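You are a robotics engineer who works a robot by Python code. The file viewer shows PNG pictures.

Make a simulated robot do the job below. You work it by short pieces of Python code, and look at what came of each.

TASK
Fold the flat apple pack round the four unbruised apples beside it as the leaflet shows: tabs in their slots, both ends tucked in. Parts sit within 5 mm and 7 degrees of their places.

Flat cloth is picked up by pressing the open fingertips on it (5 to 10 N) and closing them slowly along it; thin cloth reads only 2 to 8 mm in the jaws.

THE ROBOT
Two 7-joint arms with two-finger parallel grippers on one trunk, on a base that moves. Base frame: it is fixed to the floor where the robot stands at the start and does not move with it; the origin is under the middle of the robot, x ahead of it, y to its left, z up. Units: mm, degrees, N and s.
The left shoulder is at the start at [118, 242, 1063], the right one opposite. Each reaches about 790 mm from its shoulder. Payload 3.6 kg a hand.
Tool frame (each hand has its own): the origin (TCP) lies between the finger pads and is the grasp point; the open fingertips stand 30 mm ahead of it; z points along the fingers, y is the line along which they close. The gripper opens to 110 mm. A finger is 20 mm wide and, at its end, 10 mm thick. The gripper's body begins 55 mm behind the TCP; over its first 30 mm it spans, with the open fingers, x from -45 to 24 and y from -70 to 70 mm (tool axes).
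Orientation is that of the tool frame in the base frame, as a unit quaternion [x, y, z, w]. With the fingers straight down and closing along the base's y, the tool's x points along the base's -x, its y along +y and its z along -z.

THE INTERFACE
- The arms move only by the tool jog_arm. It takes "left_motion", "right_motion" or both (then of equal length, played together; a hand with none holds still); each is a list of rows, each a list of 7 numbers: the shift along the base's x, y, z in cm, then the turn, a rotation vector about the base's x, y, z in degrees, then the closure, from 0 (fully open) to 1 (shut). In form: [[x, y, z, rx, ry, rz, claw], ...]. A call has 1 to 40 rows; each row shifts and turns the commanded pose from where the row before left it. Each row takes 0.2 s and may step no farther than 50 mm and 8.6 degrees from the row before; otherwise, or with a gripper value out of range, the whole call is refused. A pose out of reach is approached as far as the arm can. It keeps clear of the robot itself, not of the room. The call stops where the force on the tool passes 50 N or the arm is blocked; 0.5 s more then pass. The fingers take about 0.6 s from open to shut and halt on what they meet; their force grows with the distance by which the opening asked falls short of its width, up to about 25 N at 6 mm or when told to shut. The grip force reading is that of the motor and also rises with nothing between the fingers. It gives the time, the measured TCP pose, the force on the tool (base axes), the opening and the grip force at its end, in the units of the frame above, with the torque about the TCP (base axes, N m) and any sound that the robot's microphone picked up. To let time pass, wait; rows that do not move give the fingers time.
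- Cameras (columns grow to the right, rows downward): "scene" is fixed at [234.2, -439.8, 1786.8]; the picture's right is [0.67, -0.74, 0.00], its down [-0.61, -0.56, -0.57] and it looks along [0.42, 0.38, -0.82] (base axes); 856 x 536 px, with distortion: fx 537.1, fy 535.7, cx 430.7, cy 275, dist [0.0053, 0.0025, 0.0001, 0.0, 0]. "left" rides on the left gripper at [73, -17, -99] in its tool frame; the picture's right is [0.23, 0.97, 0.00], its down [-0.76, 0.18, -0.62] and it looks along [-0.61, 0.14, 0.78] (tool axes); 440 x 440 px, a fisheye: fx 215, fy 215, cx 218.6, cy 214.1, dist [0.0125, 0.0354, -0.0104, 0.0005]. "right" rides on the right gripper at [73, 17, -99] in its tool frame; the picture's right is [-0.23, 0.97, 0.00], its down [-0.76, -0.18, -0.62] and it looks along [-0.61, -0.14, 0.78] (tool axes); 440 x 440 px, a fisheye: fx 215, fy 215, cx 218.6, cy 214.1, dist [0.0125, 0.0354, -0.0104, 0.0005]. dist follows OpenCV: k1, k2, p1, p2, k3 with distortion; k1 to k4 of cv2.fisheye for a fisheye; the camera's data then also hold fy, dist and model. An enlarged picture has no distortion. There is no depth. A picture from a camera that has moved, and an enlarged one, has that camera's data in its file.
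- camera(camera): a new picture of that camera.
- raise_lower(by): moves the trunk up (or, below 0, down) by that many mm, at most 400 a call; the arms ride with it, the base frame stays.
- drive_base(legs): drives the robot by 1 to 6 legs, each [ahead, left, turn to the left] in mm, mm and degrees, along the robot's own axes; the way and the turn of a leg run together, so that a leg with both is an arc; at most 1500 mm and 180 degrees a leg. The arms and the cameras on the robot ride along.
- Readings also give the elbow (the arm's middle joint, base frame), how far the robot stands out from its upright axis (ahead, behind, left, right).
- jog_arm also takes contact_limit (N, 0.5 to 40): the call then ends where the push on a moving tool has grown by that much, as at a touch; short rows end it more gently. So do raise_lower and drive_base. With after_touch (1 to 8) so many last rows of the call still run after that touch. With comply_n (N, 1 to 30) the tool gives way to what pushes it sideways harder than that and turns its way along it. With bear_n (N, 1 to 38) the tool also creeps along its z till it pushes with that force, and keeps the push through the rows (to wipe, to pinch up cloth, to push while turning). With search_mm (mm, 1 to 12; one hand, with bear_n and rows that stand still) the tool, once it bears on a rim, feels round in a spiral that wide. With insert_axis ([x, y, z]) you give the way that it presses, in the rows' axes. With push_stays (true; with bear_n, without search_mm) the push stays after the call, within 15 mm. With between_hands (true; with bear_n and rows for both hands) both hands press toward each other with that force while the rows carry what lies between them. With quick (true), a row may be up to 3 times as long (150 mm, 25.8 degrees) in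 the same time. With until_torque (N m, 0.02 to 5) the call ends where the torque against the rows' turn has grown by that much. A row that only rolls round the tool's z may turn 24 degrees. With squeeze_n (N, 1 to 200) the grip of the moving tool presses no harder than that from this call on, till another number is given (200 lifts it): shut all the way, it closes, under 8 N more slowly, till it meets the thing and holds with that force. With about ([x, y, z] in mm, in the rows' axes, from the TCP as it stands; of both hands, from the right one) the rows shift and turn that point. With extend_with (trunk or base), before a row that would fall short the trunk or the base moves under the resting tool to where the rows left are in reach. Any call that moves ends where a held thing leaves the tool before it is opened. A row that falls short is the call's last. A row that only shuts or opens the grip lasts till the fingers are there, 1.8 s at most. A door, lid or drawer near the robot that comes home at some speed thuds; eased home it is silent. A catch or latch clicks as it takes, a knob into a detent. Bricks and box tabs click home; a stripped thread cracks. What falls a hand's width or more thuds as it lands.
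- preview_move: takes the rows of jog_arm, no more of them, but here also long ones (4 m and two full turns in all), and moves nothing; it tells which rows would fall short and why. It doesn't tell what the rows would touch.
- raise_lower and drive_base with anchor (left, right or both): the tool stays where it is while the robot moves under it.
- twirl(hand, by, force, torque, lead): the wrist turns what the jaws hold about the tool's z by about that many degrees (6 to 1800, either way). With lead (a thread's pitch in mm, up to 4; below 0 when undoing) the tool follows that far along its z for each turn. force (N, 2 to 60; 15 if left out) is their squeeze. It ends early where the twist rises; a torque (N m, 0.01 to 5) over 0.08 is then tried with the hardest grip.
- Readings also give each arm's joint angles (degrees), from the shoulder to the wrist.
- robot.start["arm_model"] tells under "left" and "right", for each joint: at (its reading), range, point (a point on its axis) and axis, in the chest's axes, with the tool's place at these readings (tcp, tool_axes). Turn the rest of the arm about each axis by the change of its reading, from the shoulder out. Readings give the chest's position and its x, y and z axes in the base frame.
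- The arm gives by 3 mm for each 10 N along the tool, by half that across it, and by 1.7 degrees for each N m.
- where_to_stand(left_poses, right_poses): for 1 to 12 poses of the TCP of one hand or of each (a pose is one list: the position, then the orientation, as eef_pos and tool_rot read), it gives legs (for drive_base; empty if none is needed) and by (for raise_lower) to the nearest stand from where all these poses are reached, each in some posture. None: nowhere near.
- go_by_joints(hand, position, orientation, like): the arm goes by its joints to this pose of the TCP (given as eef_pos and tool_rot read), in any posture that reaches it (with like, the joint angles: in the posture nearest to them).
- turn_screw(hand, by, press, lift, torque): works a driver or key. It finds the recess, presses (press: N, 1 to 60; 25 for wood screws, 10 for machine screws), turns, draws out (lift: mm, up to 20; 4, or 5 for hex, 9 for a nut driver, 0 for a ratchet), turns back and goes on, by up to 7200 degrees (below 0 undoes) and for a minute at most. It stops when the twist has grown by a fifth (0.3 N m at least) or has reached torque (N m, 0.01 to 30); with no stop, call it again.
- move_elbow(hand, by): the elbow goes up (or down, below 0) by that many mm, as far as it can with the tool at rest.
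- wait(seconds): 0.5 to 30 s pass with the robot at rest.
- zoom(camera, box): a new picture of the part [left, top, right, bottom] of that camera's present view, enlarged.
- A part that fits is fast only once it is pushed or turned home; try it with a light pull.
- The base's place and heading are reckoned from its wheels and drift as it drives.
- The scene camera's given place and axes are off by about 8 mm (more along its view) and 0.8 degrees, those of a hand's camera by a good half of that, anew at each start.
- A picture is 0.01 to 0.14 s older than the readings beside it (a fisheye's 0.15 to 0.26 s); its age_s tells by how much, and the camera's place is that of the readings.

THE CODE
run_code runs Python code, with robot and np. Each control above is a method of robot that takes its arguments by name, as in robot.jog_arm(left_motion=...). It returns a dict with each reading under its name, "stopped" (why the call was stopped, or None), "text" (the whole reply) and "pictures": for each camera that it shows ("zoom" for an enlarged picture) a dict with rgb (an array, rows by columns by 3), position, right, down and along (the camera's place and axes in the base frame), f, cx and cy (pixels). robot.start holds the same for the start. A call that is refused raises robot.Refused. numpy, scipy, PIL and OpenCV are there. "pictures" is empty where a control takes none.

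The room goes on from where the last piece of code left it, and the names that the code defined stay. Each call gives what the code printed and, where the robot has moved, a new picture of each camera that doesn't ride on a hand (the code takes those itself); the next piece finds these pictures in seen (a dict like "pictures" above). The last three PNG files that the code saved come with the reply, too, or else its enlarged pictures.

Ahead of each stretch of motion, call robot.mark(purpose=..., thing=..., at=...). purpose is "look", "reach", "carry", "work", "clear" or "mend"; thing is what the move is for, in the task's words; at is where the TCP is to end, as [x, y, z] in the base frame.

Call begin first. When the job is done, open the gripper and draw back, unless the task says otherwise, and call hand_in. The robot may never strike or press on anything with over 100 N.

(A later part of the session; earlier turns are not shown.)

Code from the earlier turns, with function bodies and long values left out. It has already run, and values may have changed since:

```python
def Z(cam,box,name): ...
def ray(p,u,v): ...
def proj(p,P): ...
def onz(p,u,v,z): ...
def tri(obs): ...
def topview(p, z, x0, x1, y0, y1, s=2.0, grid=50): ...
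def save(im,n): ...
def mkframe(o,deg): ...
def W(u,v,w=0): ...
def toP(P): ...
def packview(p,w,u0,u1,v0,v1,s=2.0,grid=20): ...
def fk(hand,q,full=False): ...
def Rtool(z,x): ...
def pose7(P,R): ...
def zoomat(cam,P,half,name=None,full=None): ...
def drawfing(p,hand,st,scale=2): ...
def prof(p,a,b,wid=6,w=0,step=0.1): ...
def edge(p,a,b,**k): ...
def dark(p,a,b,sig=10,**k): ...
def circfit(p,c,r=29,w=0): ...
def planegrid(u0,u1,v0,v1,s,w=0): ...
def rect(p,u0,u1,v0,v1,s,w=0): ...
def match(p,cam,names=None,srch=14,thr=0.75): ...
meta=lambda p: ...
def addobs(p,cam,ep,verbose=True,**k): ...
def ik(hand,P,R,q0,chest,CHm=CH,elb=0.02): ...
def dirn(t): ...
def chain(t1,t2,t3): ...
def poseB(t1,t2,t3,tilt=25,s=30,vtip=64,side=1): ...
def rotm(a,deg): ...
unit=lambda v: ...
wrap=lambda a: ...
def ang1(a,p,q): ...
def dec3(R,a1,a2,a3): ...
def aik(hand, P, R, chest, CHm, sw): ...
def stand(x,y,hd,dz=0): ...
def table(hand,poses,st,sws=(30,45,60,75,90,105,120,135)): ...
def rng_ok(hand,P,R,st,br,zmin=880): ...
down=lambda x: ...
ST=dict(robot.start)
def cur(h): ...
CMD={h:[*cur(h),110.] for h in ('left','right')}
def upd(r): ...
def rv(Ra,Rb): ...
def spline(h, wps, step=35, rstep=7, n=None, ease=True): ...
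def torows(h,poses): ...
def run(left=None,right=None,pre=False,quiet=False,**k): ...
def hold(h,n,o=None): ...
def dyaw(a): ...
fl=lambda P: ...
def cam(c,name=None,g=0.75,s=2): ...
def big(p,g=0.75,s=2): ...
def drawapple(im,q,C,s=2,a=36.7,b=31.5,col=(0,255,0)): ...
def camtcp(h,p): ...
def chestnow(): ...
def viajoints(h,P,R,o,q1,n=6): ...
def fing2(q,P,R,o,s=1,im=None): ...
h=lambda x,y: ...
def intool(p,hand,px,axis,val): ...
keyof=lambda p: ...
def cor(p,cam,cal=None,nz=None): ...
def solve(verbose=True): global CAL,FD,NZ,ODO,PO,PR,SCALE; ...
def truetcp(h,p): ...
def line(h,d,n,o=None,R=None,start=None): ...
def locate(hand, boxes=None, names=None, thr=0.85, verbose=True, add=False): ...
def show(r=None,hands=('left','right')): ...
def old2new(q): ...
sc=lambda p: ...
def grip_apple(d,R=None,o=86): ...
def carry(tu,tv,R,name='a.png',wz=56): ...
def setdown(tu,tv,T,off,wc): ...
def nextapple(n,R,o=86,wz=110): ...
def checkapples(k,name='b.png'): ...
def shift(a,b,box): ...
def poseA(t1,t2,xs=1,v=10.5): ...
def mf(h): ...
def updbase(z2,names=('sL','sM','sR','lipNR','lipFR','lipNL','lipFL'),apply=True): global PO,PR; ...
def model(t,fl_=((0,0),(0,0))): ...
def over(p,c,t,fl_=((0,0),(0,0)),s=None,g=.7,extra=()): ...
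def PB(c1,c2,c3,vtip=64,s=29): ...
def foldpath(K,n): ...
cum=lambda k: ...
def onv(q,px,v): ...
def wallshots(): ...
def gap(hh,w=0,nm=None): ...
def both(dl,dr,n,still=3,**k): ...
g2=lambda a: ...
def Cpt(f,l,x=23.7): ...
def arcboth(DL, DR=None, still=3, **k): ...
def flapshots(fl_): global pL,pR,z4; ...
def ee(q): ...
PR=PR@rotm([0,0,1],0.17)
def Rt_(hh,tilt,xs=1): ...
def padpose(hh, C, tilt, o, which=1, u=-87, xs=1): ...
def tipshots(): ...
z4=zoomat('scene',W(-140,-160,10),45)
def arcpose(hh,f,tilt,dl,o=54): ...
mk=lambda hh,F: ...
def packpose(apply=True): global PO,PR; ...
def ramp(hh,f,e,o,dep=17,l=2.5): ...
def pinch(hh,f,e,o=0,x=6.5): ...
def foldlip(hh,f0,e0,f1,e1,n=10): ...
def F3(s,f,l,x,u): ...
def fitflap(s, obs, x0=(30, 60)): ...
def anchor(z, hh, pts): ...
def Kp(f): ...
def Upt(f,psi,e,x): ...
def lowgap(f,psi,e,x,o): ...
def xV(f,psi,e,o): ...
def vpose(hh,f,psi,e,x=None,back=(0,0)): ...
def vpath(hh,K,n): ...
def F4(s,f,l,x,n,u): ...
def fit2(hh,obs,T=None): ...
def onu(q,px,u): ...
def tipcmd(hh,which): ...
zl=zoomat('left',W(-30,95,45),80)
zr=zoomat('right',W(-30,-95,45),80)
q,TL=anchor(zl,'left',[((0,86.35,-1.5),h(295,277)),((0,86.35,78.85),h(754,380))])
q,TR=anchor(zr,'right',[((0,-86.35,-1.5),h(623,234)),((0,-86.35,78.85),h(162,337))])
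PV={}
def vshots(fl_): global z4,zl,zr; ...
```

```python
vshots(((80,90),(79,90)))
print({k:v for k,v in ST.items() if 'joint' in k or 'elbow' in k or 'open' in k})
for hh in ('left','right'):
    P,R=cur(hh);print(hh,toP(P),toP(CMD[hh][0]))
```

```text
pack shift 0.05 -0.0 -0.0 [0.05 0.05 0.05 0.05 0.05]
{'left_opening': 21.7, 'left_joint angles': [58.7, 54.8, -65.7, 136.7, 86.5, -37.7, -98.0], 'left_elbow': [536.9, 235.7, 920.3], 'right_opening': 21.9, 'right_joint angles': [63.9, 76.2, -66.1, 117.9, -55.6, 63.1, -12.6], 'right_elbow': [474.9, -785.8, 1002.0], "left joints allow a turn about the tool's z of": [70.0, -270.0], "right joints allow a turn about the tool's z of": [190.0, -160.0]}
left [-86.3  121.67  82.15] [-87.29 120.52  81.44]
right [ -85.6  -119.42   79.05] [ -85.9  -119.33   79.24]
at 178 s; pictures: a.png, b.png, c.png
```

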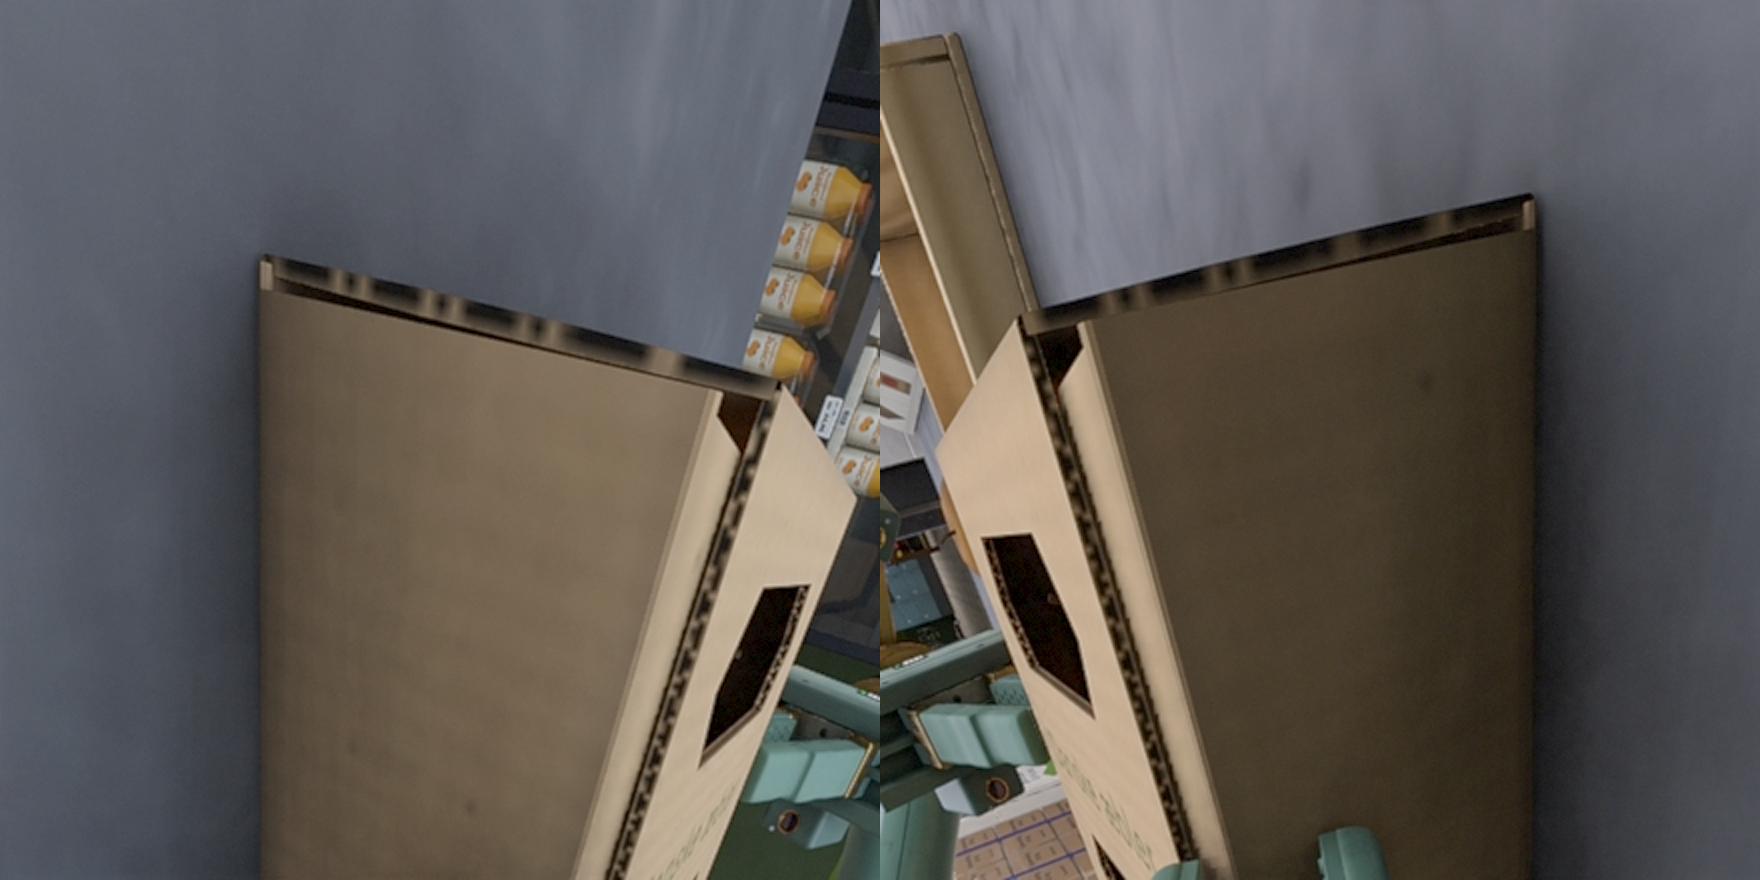

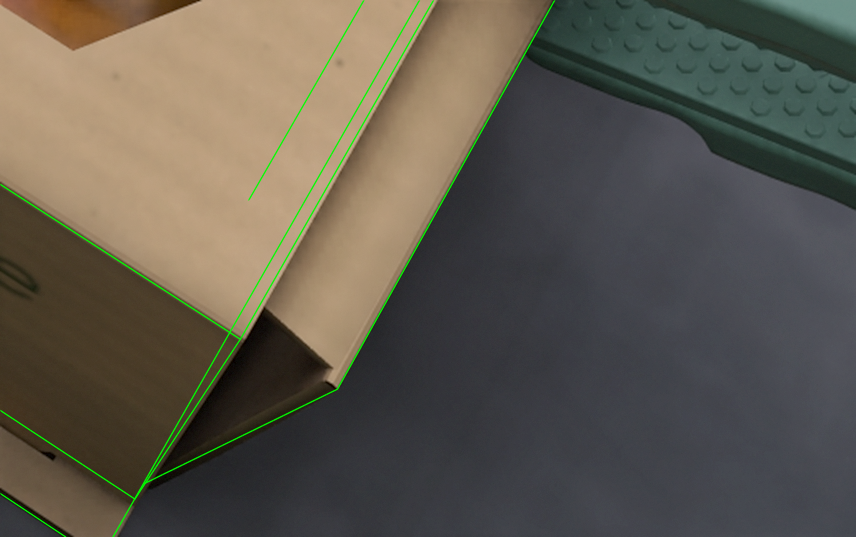

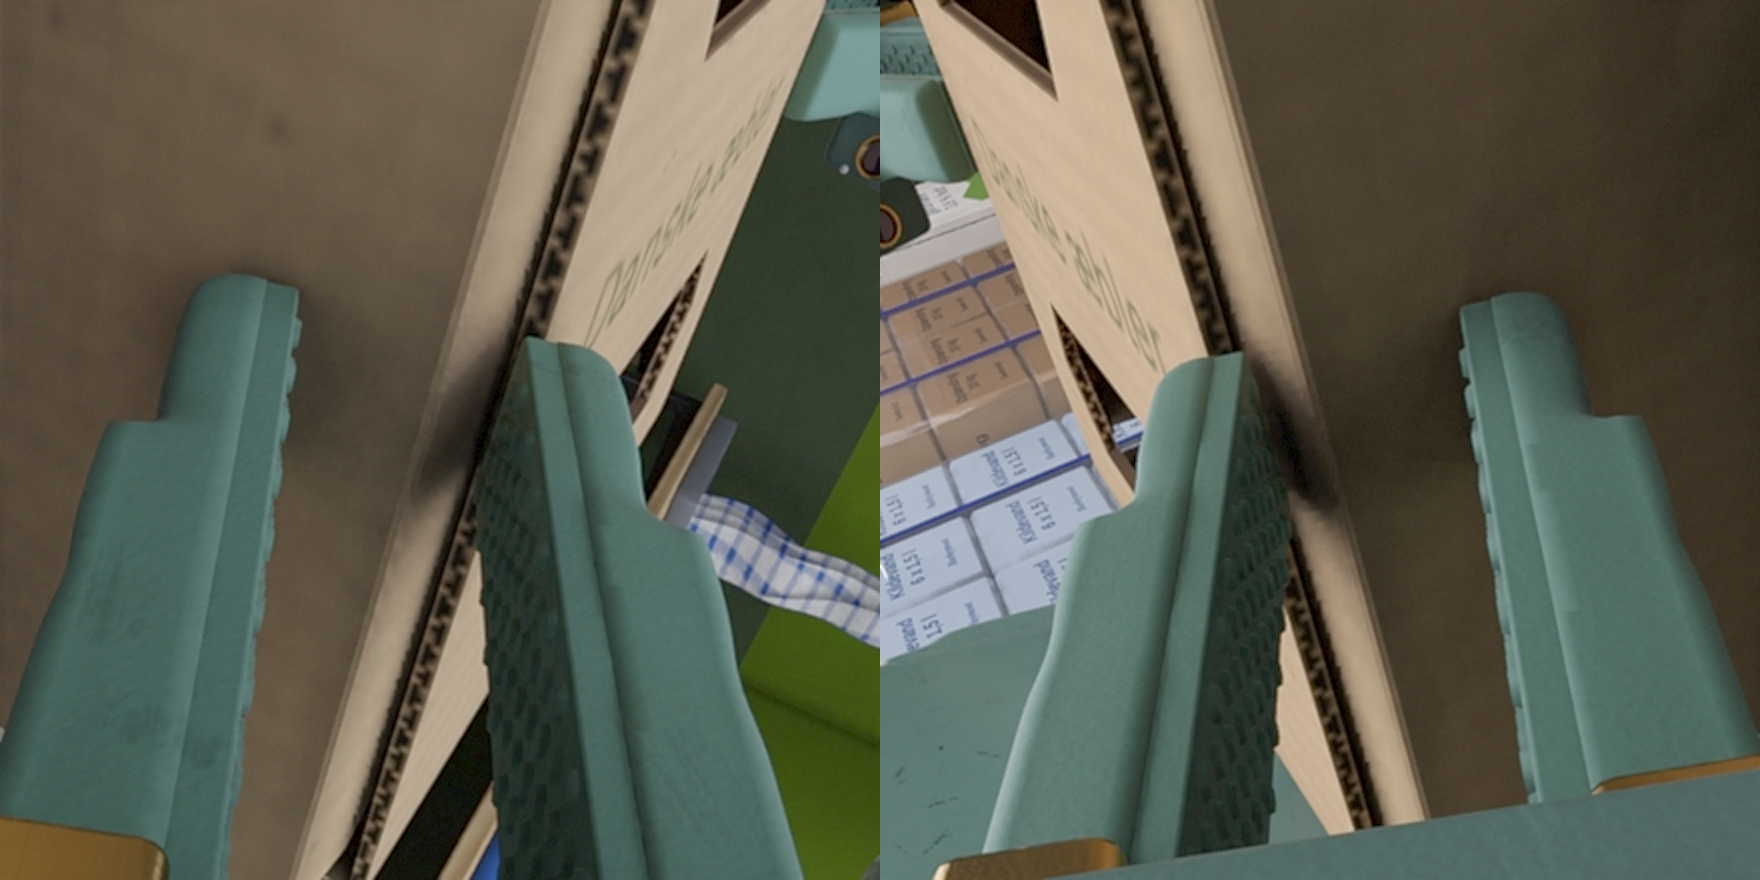

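```python
paths={}
for hh,adv,up in (('left',7.5,1.0),('right',9.0,1.3)):
    Lc,u=tipcmd(hh,1);o0=CMD[hh][2];ps=[]
    for i in range(4): ps.append(padpose(hh,Lc,66,o0+(34.5-o0)*(i+1)/4,u=u))
    for i in range(7): ps.append(padpose(hh,Lc+np.array([-adv,up])*(i+1)/7,66,34.5,u=u))
    paths[hh]=ps+[ps[-1]]*3
    print(hh,np.linalg.norm(rv(CMD[hh][1],ps[0][1])),toP(ps[0][0])-toP(CMD[hh][0]))
t=run(**paths,pre=True)
if t.startswith('every'):
    robot.mark(purpose='work',thing='both end flaps of the apple pack',at=fl(paths['right'][-1][0]))
    r=run(**paths)
    print(r['text'])
    print(mf('left'),mf('right'))
    vshots(((89,90),(89,90)))
```

```text
left 0.0618038230788466 [ 0.03 -0.73  1.63]
right 0.0618038230788466 [-0.02  0.66  1.48]
14 rows: every row is in reach
t 181.3 []
  left P [-87.39 110.72  88.25] err [-0.13  0.61 -0.72] F [-0.43  4.37 -0.7 ] Tq(Ncm) [17.01 -0.85 -1.  ] op 35.2 gf 1.6 
     q [ 59.8  52.3 -65.5 137.1  83.3 -39.9 -92.5] el [546.5 226.8 917.9]
  right P [ -84.64 -109.67   86.65] err [ 1.29 -1.99  0.18] F [-0.08 -4.42 -2.1 ] Tq(Ncm) [-20.53  -3.8    4.  ] op 35.4 gf 1.6 
     q [ 64.8  75.4 -65.8 119.7 -56.8  61.4  -8.8] el [ 480.5 -784.7 1002.2]
time_s: 181.3
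left_eef_pos: [660.4, -218.4, 871.6]
left_tool_rot: [0.839, 0.047, 0.033, 0.541]
left_ft_force: [-0.9, 4.3, -0.7]
left_mean force: [0.06, 4.29, -1.52]
left_wrist_torque: [0.17, 0.01, -0.01]
left_opening: 35.2
left_gripper_force: 1.6
left_joint angles: [59.8, 52.3, -65.5, 137.1, 83.3, -39.9, -92.5]
left_elbow: [546.5, 226.8, 917.9]
right_eef_pos: [687.0, -437.2, 870.0]
right_tool_rot: [0.839, 0.043, -0.03, -0.541]
right_ft_force: [0.4, -4.4, -2.1]
right_mean force: [0.66, -4.56, -1.63]
right_wrist_torque: [-0.2, -0.06, 0.04]
right_opening: 35.4
right_gripper_force: 1.6
right_joint angles: [64.8, 75.4, -65.8, 119.7, -56.8, 61.4, -8.8]
right_elbow: [480.5, -784.7, 1002.2]
left joints allow a turn about the tool's z of: [80.0, -260.0]
right joints allow a turn about the tool's z of: [180.0, -170.0]
trunk travel left (down, up): [-179.0, 584.0]
robot x, y, heading: [273.1, -247.2, 0.3]
stands out: [524.0, 324.0, 543.0, 607.0]
chest position: [374.6, -248.1, 1065.3]
chest axes: [[0.9608, 0.0009, -0.2771], [-0.0009, 1.0, 0.0001], [0.2771, 0.0001, 0.9608]]
[ 0.52  4.26 -1.52] [ 0.16 -4.6  -1.63]
pack shift 0.21 1.06 0.4 [0.25 0.35 0.45 0.65 0.75]
at 181 s; pictures: scene, a.png, b.png, c.png
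```

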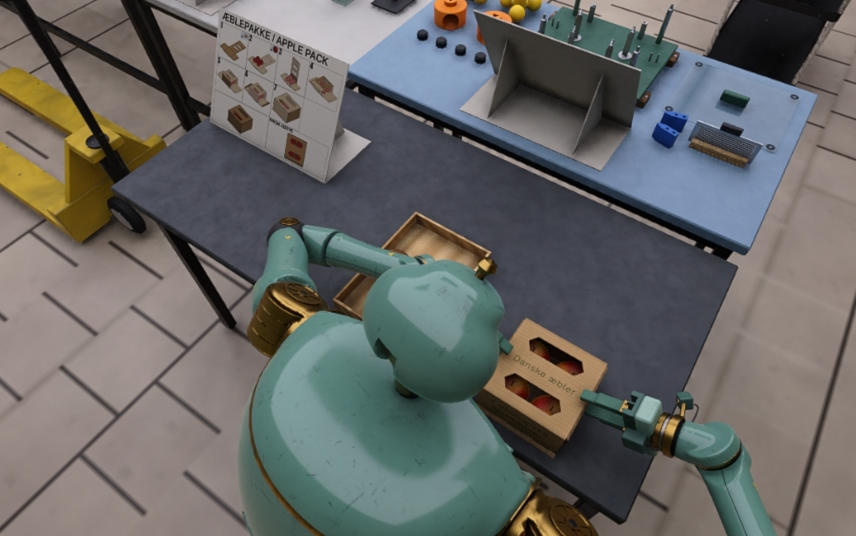

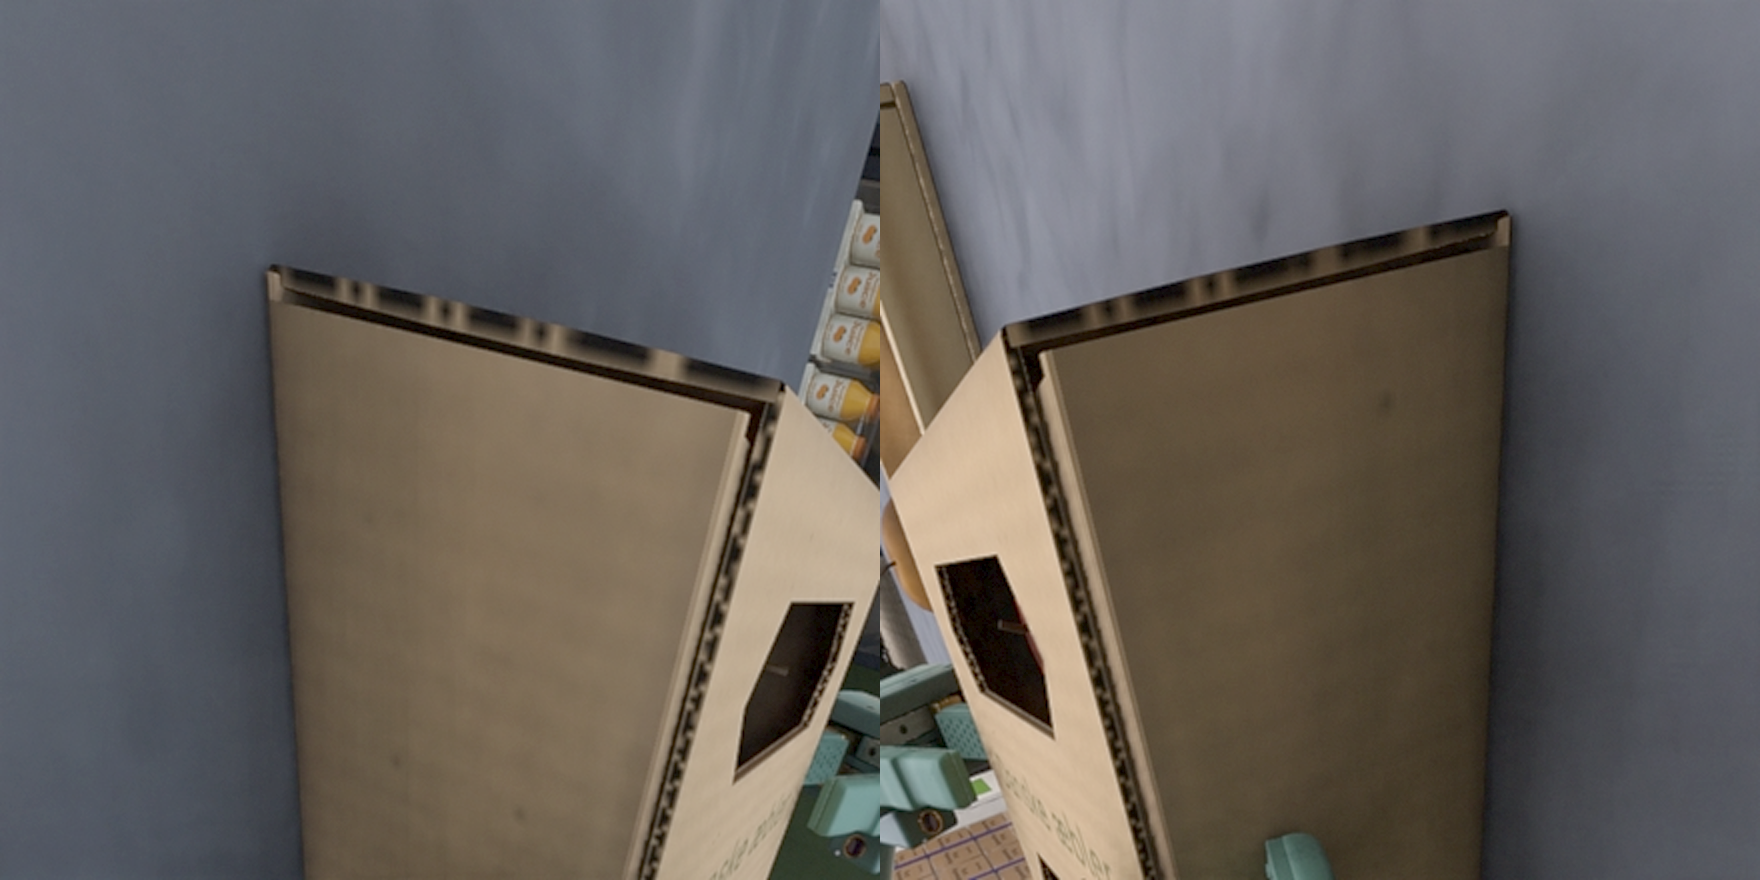

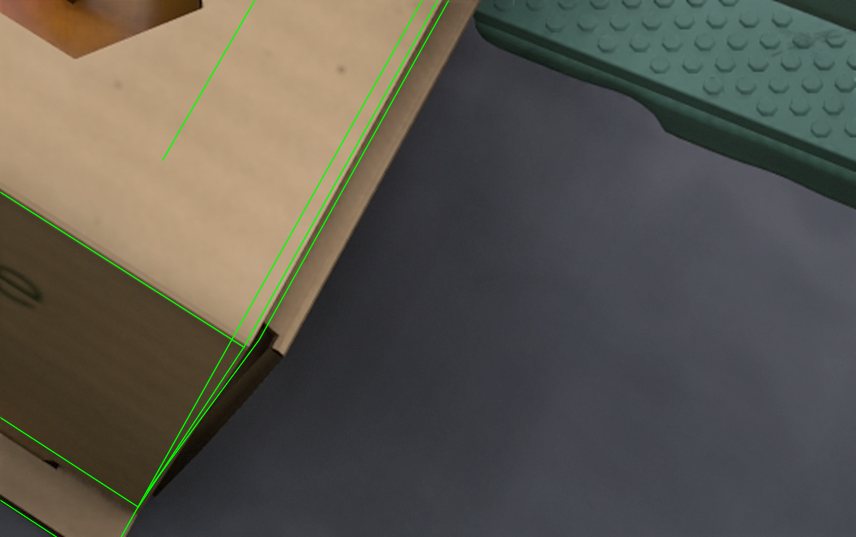

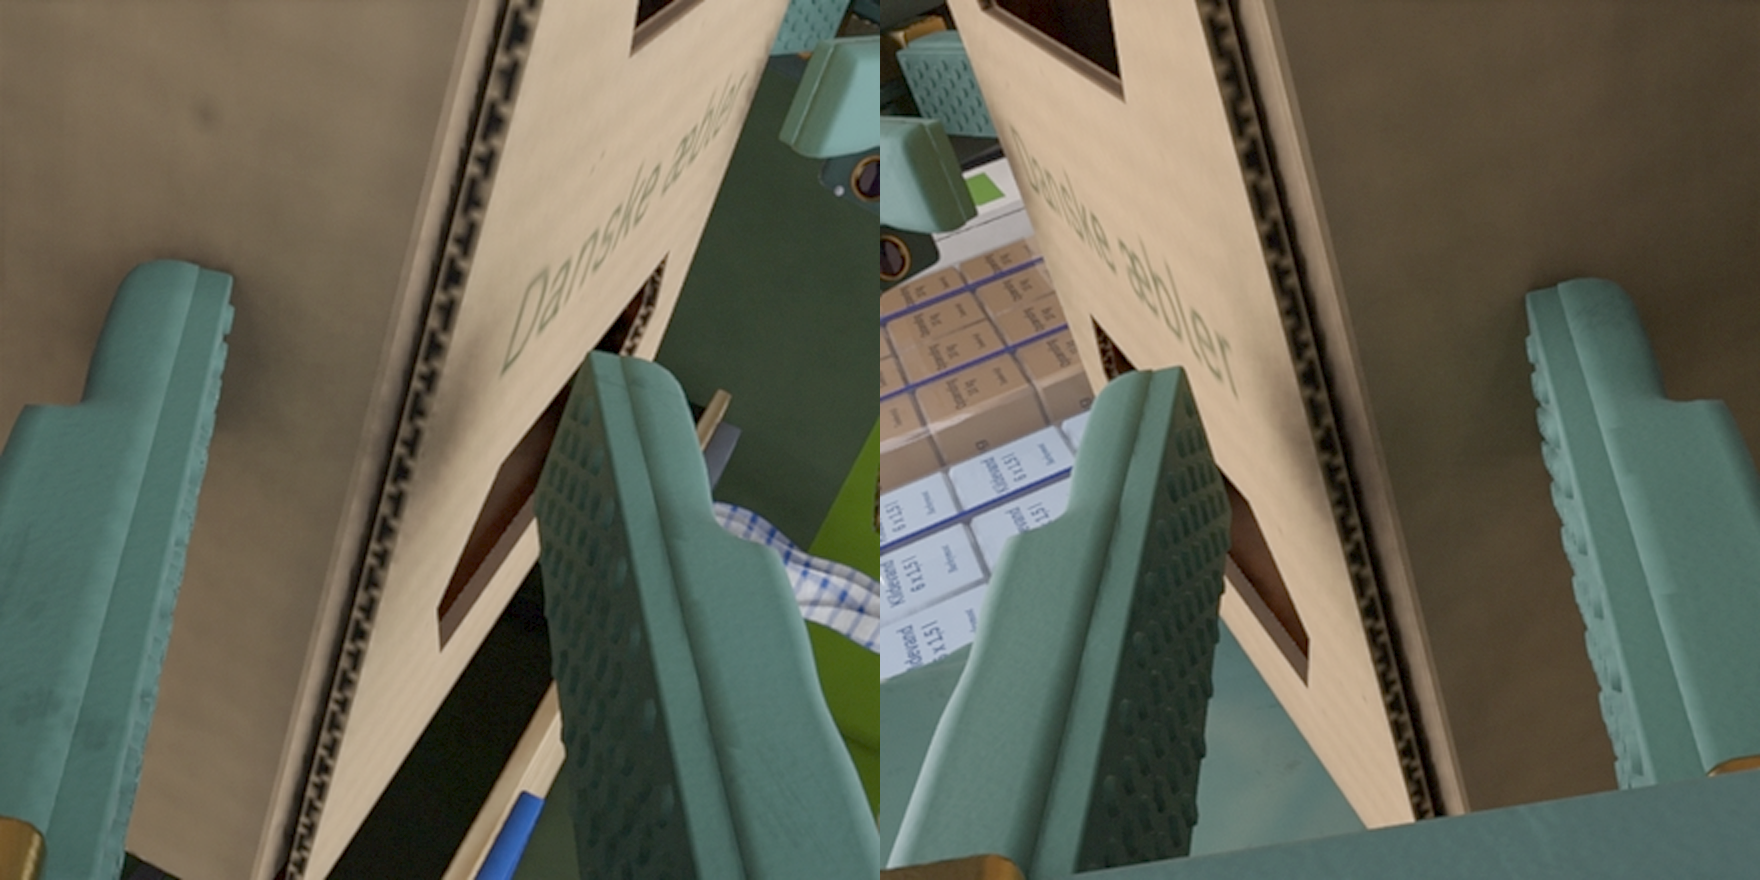

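```python
r=both([0,-2.0,0],[-.5,4.5,0],6)
print(r.get('sound'), [l for l in r['text'].splitlines() if 'ound' in l or 'click' in l])
vshots(((90,90),(90,90)))
```

```text
t 183.2 []
  left P [-85.41 108.6   88.75] err [ 1.29  0.94 -0.22] F [ 0.62  4.46 -1.2 ] Tq(Ncm) [17.   -0.97 -1.  ] op 35.2 gf 1.8 
     q [ 60.   51.9 -65.6 137.   83.  -40.1 -92.1] el [548.4 222.4 914.6]
  right P [ -86.55 -104.29   86.85] err [ 0.84 -0.65  0.38] F [ 0.13 -4.95 -1.5 ] Tq(Ncm) [-17.     0.97  -1.  ] op 35.4 gf 1.4 
     q [ 64.9  75.  -65.8 120.3 -57.2  60.6  -7.7] el [ 480.3 -784.2 1001.3]
mean F [ 0.15  4.26 -1.62] [ 0.31 -4.56 -2.04]
None []
pack shift -0.03 -0.27 -0.31 [-0.05 -0.15 -0.25 -0.35 -0.45]
at 183 s; pictures: scene, a.png, b.png, c.png
```

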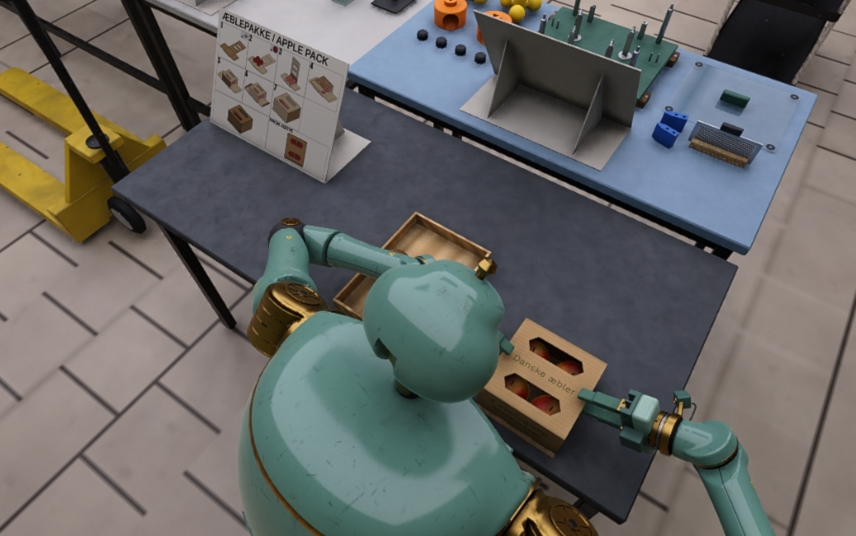

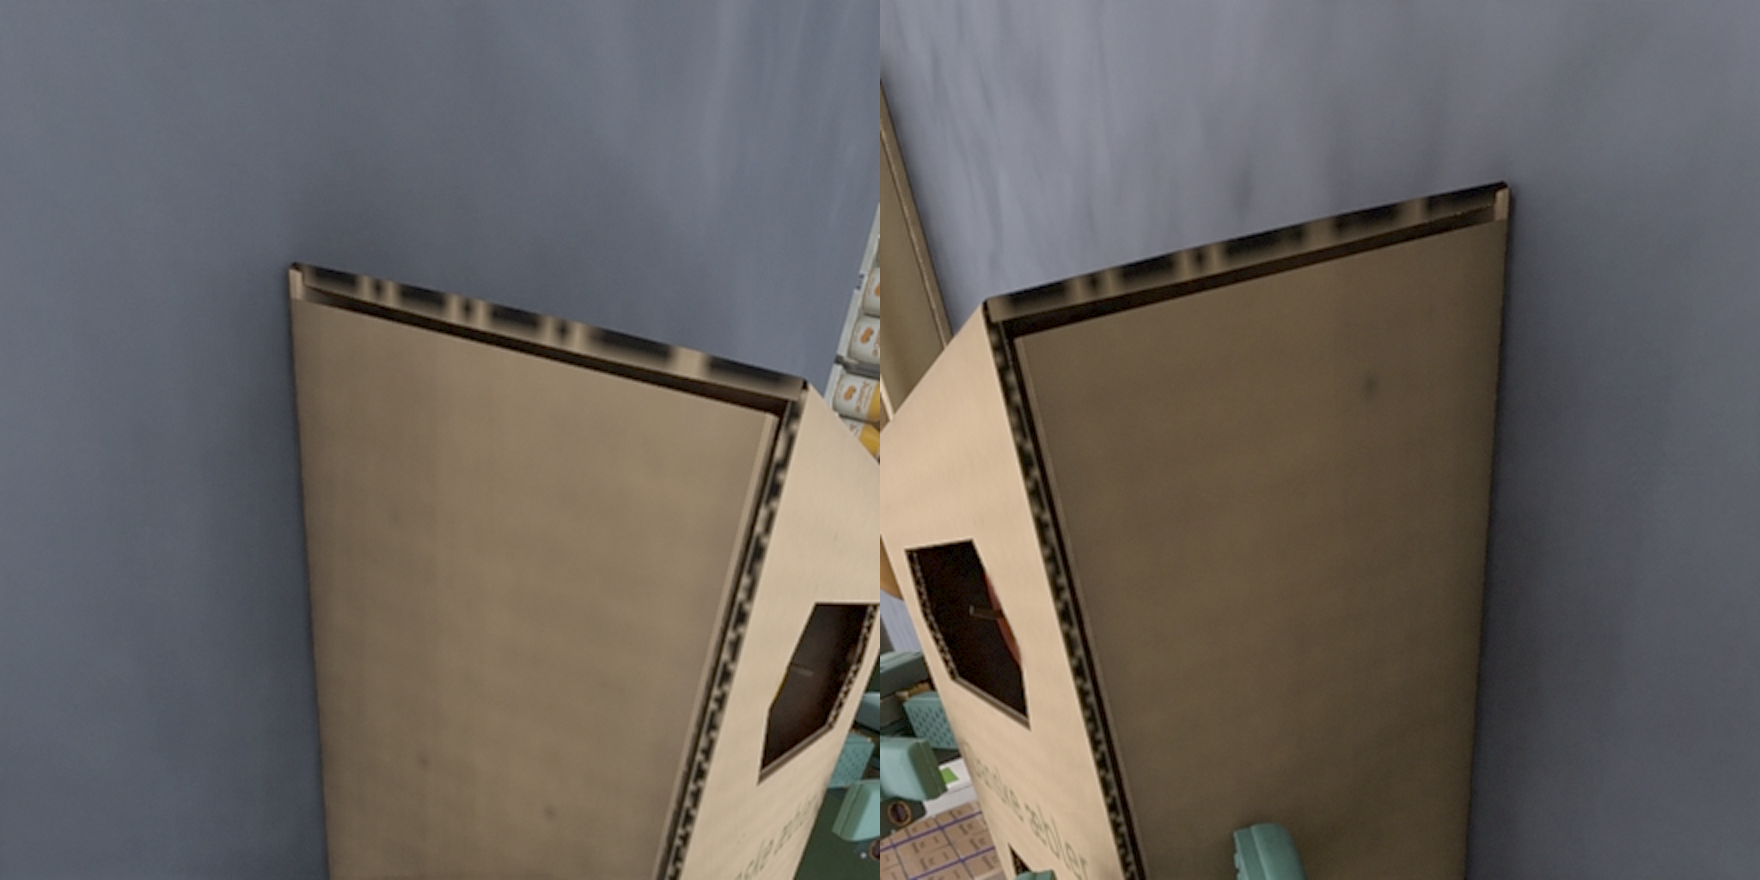

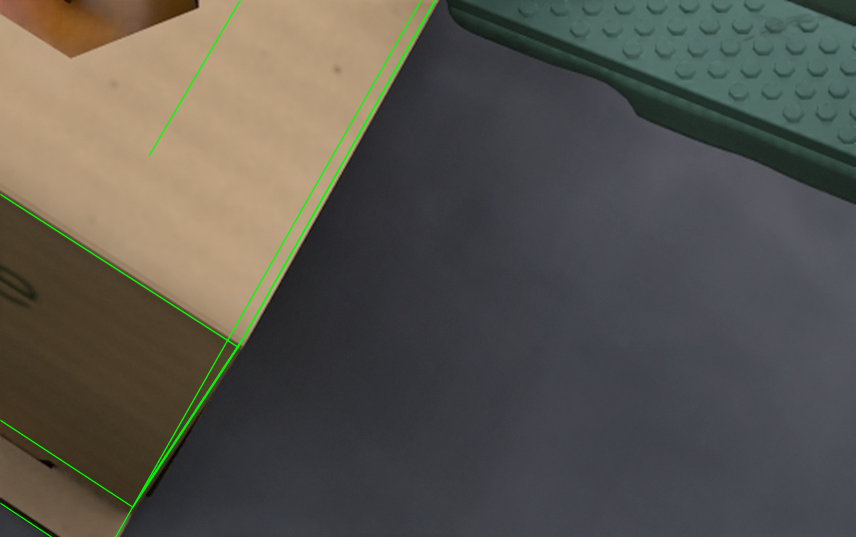

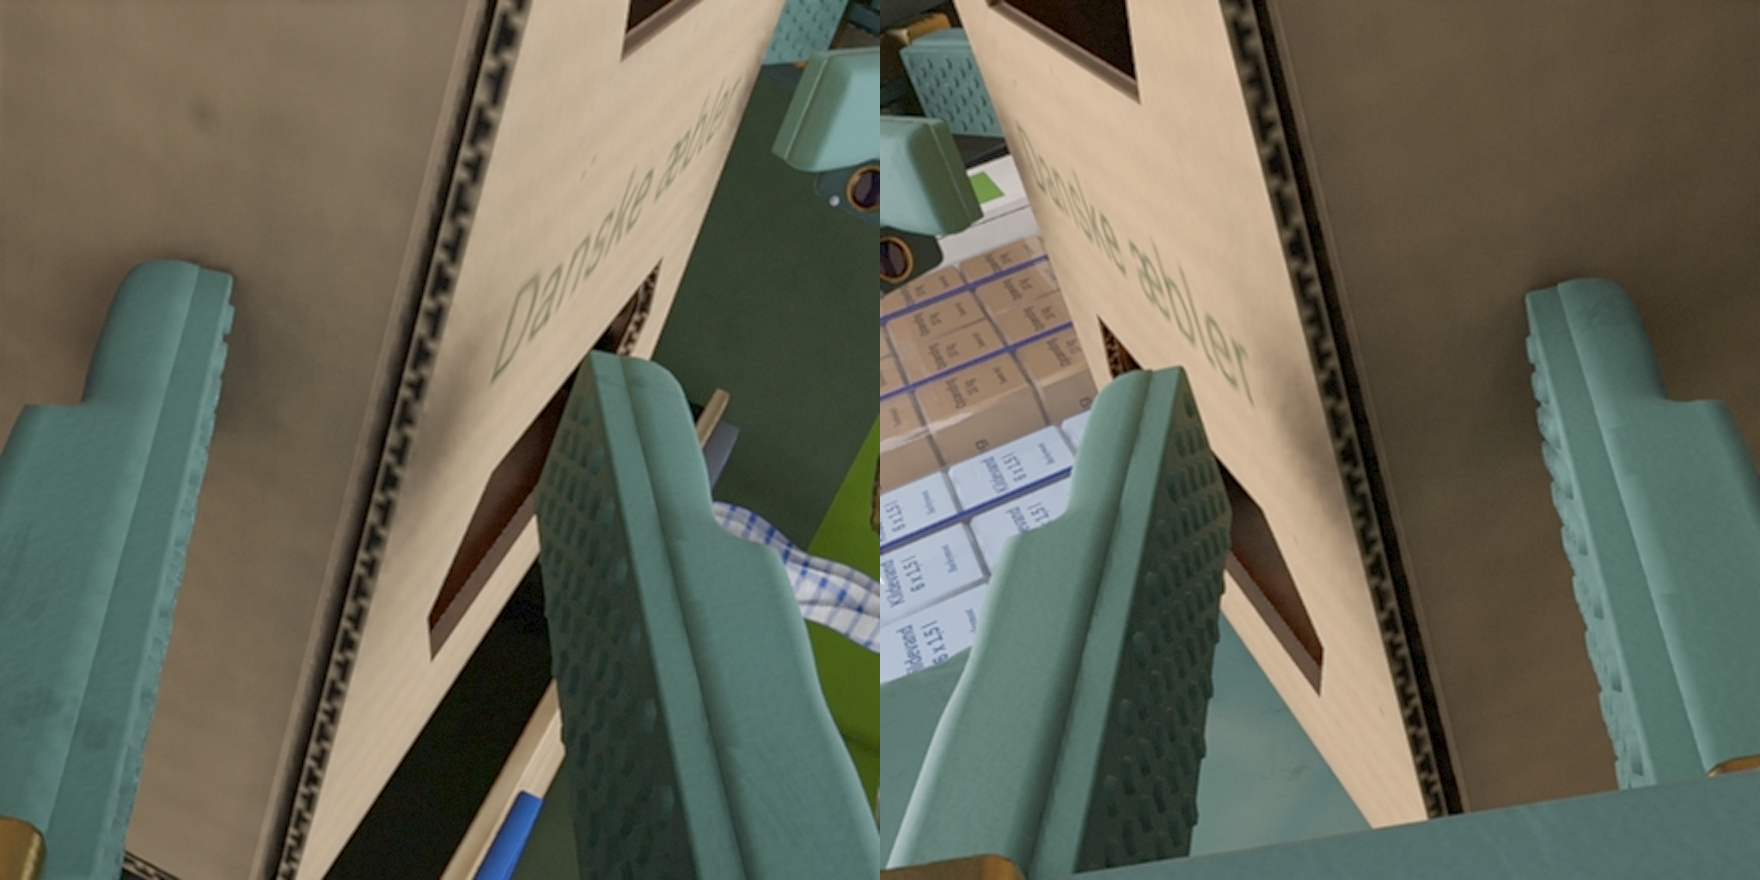

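```python
r=both([0,-2.3,0],[0,1.8,0],3)
print([l for l in r['text'].splitlines() if 'ound' in l or 'click' in l])
vshots(((92,90),(92,90)))
```

```text
t 184.5 []
  left P [-85.71 105.26  88.45] err [ 1.55  0.1  -0.52] F [ 0.21  3.7  -2.2 ] Tq(Ncm) [14.24  1.44 -1.  ] op 35.1 gf 1.5 
     q [ 60.1  51.2 -65.7 136.7  82.6 -40.4 -91.5] el [551.1 220.8 915. ]
  right P [ -86.04 -105.18   87.05] err [ 0.77 -3.14  0.58] F [-0.31 -3.69 -2.6 ] Tq(Ncm) [-17.23  -1.11   1.  ] op 35.4 gf 1.7 
     q [ 64.9  74.8 -65.9 120.4 -57.4  60.3  -7.3] el [ 482.2 -783.2  998.3]
mean F [-0.88  4.09 -1.47] [ 0.03 -4.41 -2.47]
[]
pack shift -0.05 0.0 0.0 [-0.05 -0.05 -0.05 -0.05 -0.05]
at 185 s; pictures: scene, a.png, b.png, c.png
```

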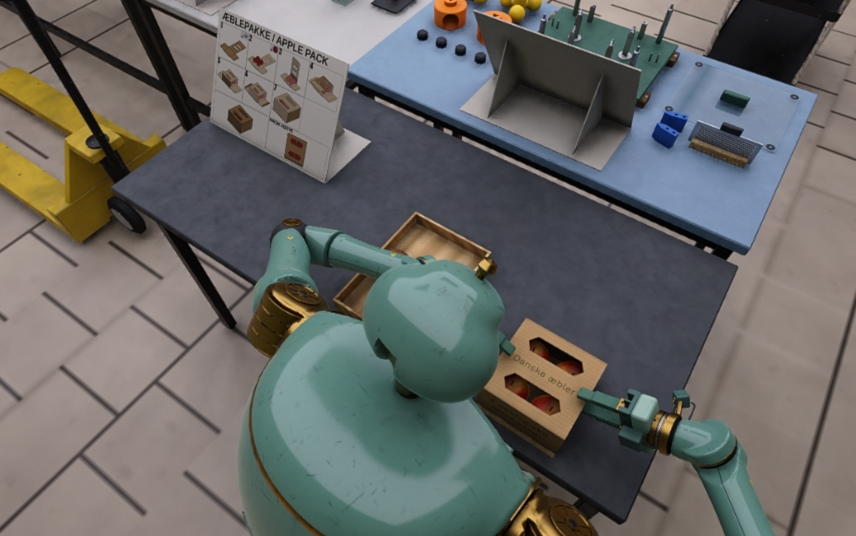

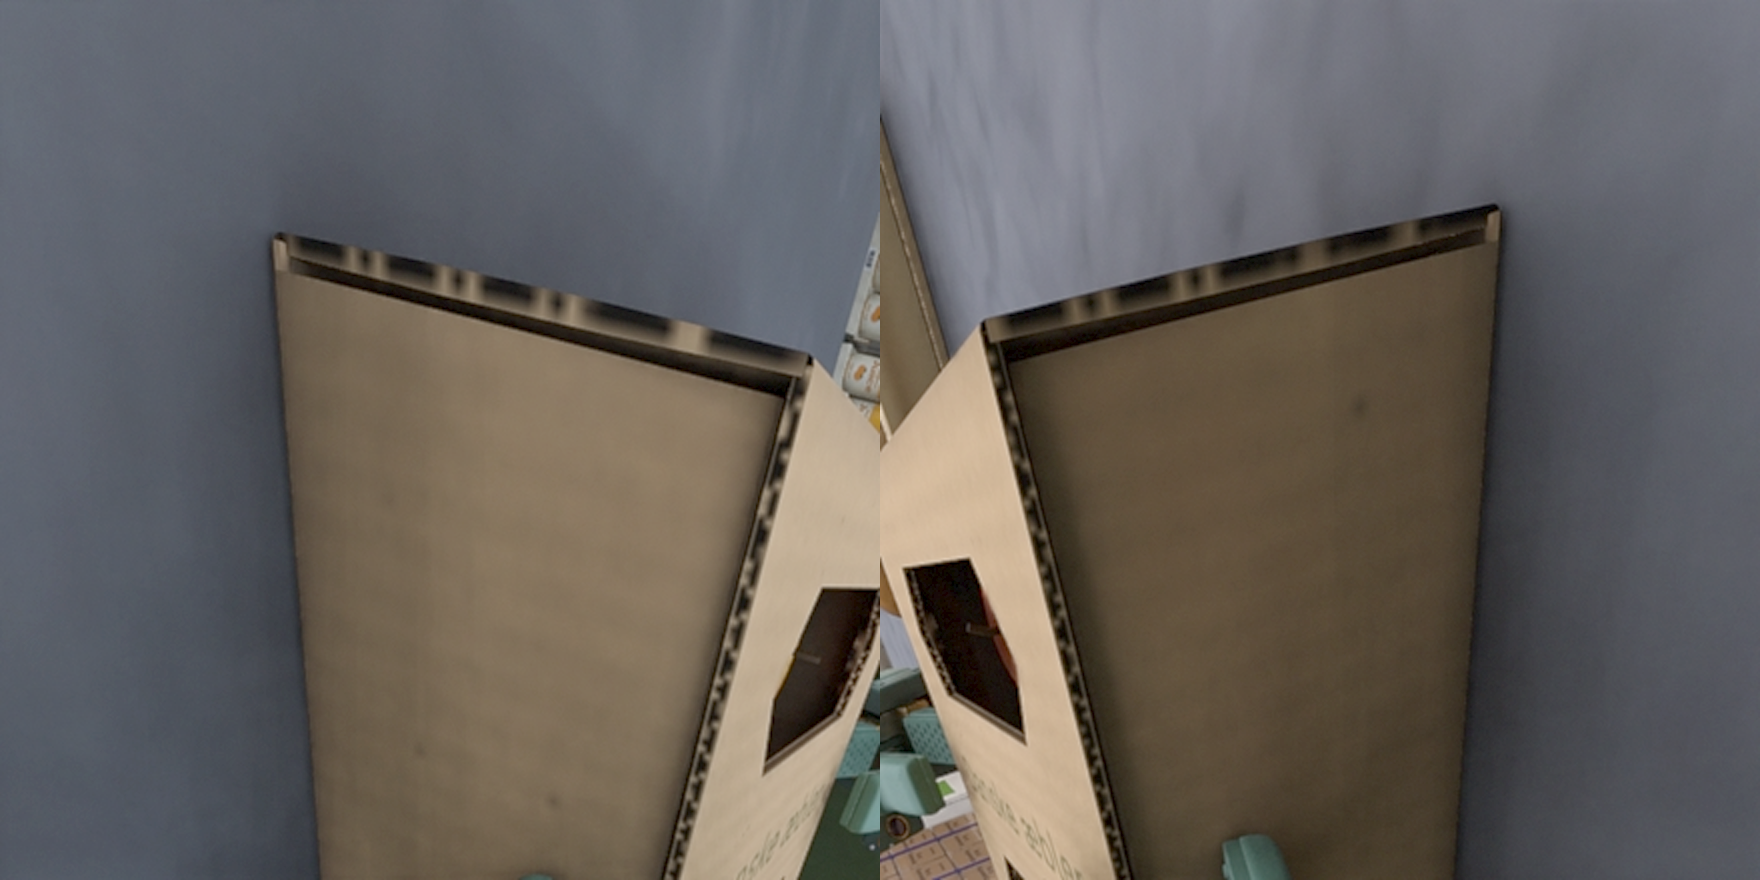

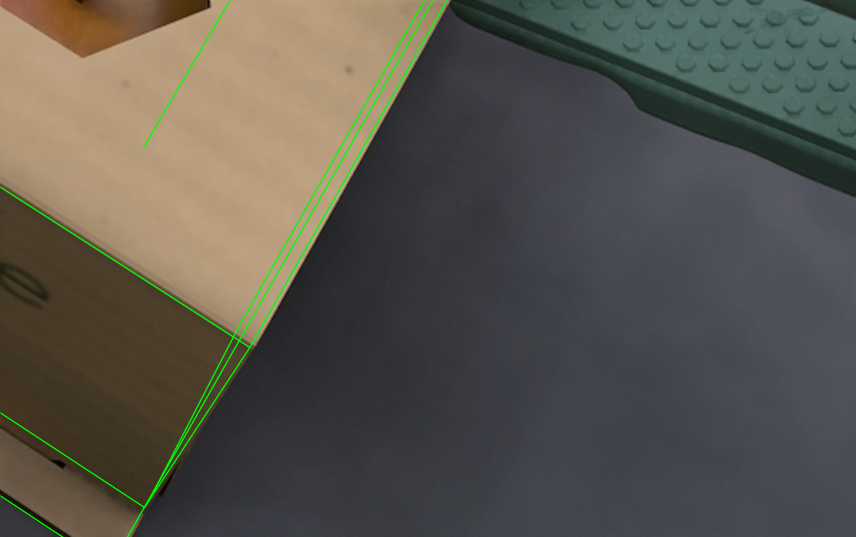

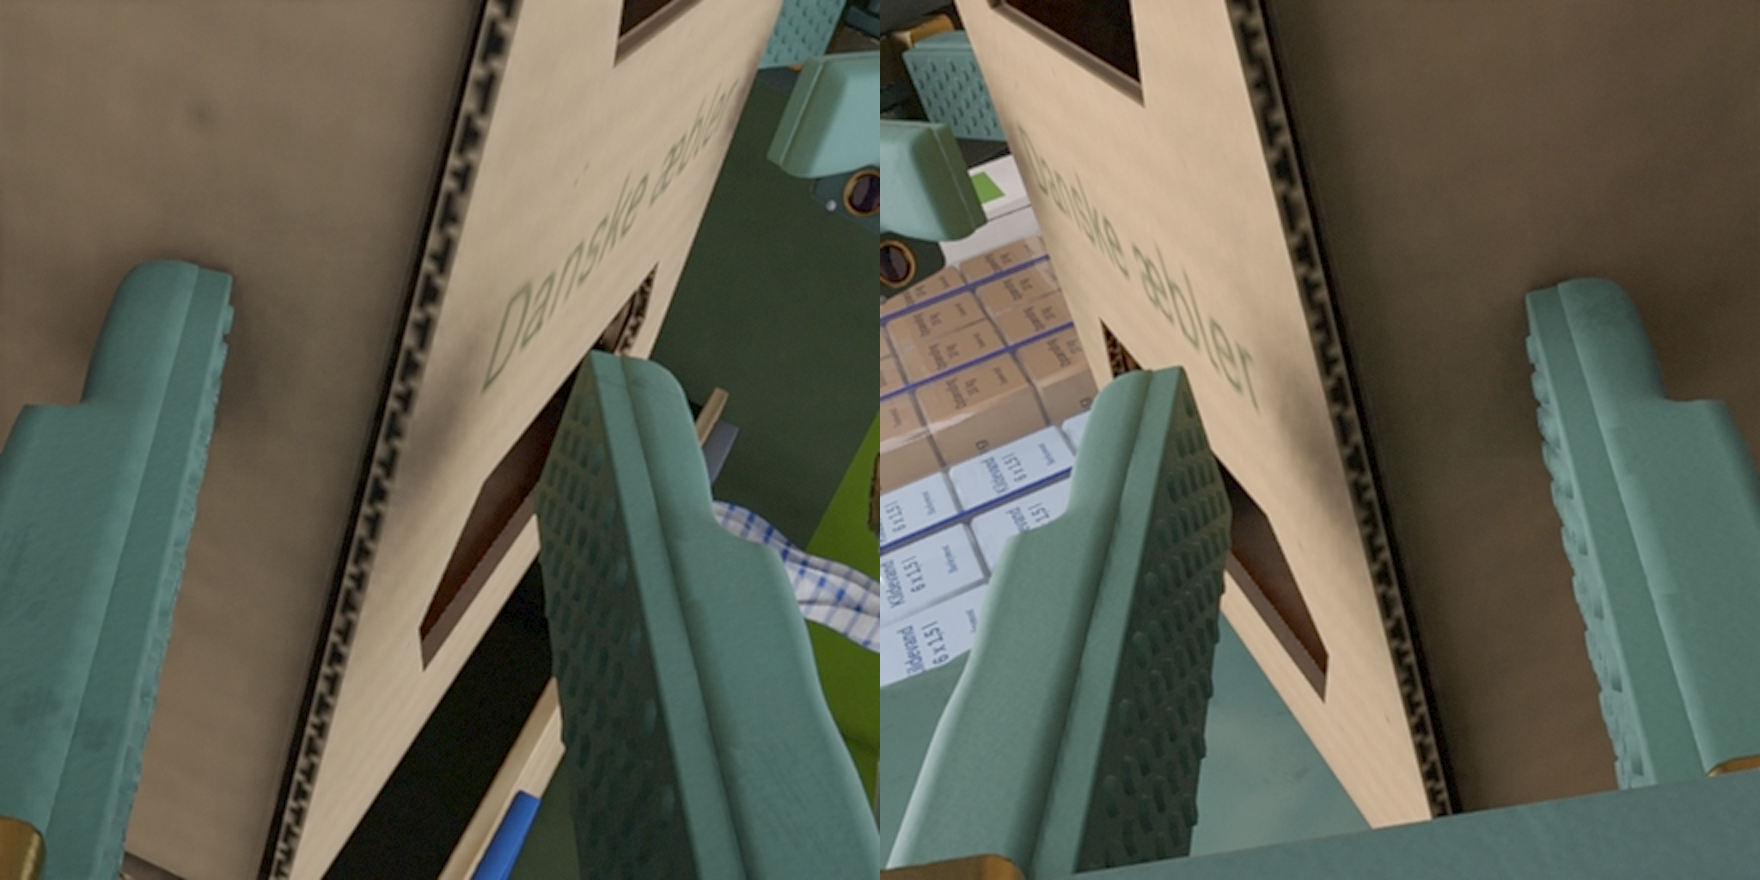

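```python
robot.mark(purpose='clear',thing='both end flaps of the apple pack',at=fl(CMD['right'][0]+PR@np.array([0,-9,0.])))
r=both([0,9,0],[0,-9,0],6)
print([l for l in r['text'].splitlines() if 'ound' in l or 'click' in l])
vshots(((90,90),(90,90)))
```

```text
t 186.4 []
  left P [-87.16 115.28  87.55] err [ 0.04  1.12 -1.42] F [-0.06  0.41 -0.1 ] Tq(Ncm) [-1.21 -1.88  2.  ] op 34.8 gf 0.0 
     q [ 59.7  53.5 -65.4 137.3  84.7 -39.  -94.3] el [544.4 230.7 921.6]
  right P [ -87.41 -108.95   85.85] err [-0.66  2.09 -0.62] F [-0.49 -0.75 -0.1 ] Tq(Ncm) [ 4.86 -1.54  1.  ] op 34.8 gf 0.0 
     q [ 64.4  75.5 -65.5 119.6 -56.4  61.6  -9.4] el [ 477.9 -787.  1000.3]
mean F [-0.04  0.28 -0.01] [0.21 0.1  0.12]
[]
pack shift 0.05 -0.0 -0.0 [0.05 0.05 0.05 0.05 0.05]
at 186 s; pictures: scene, a.png, b.png, c.png
```

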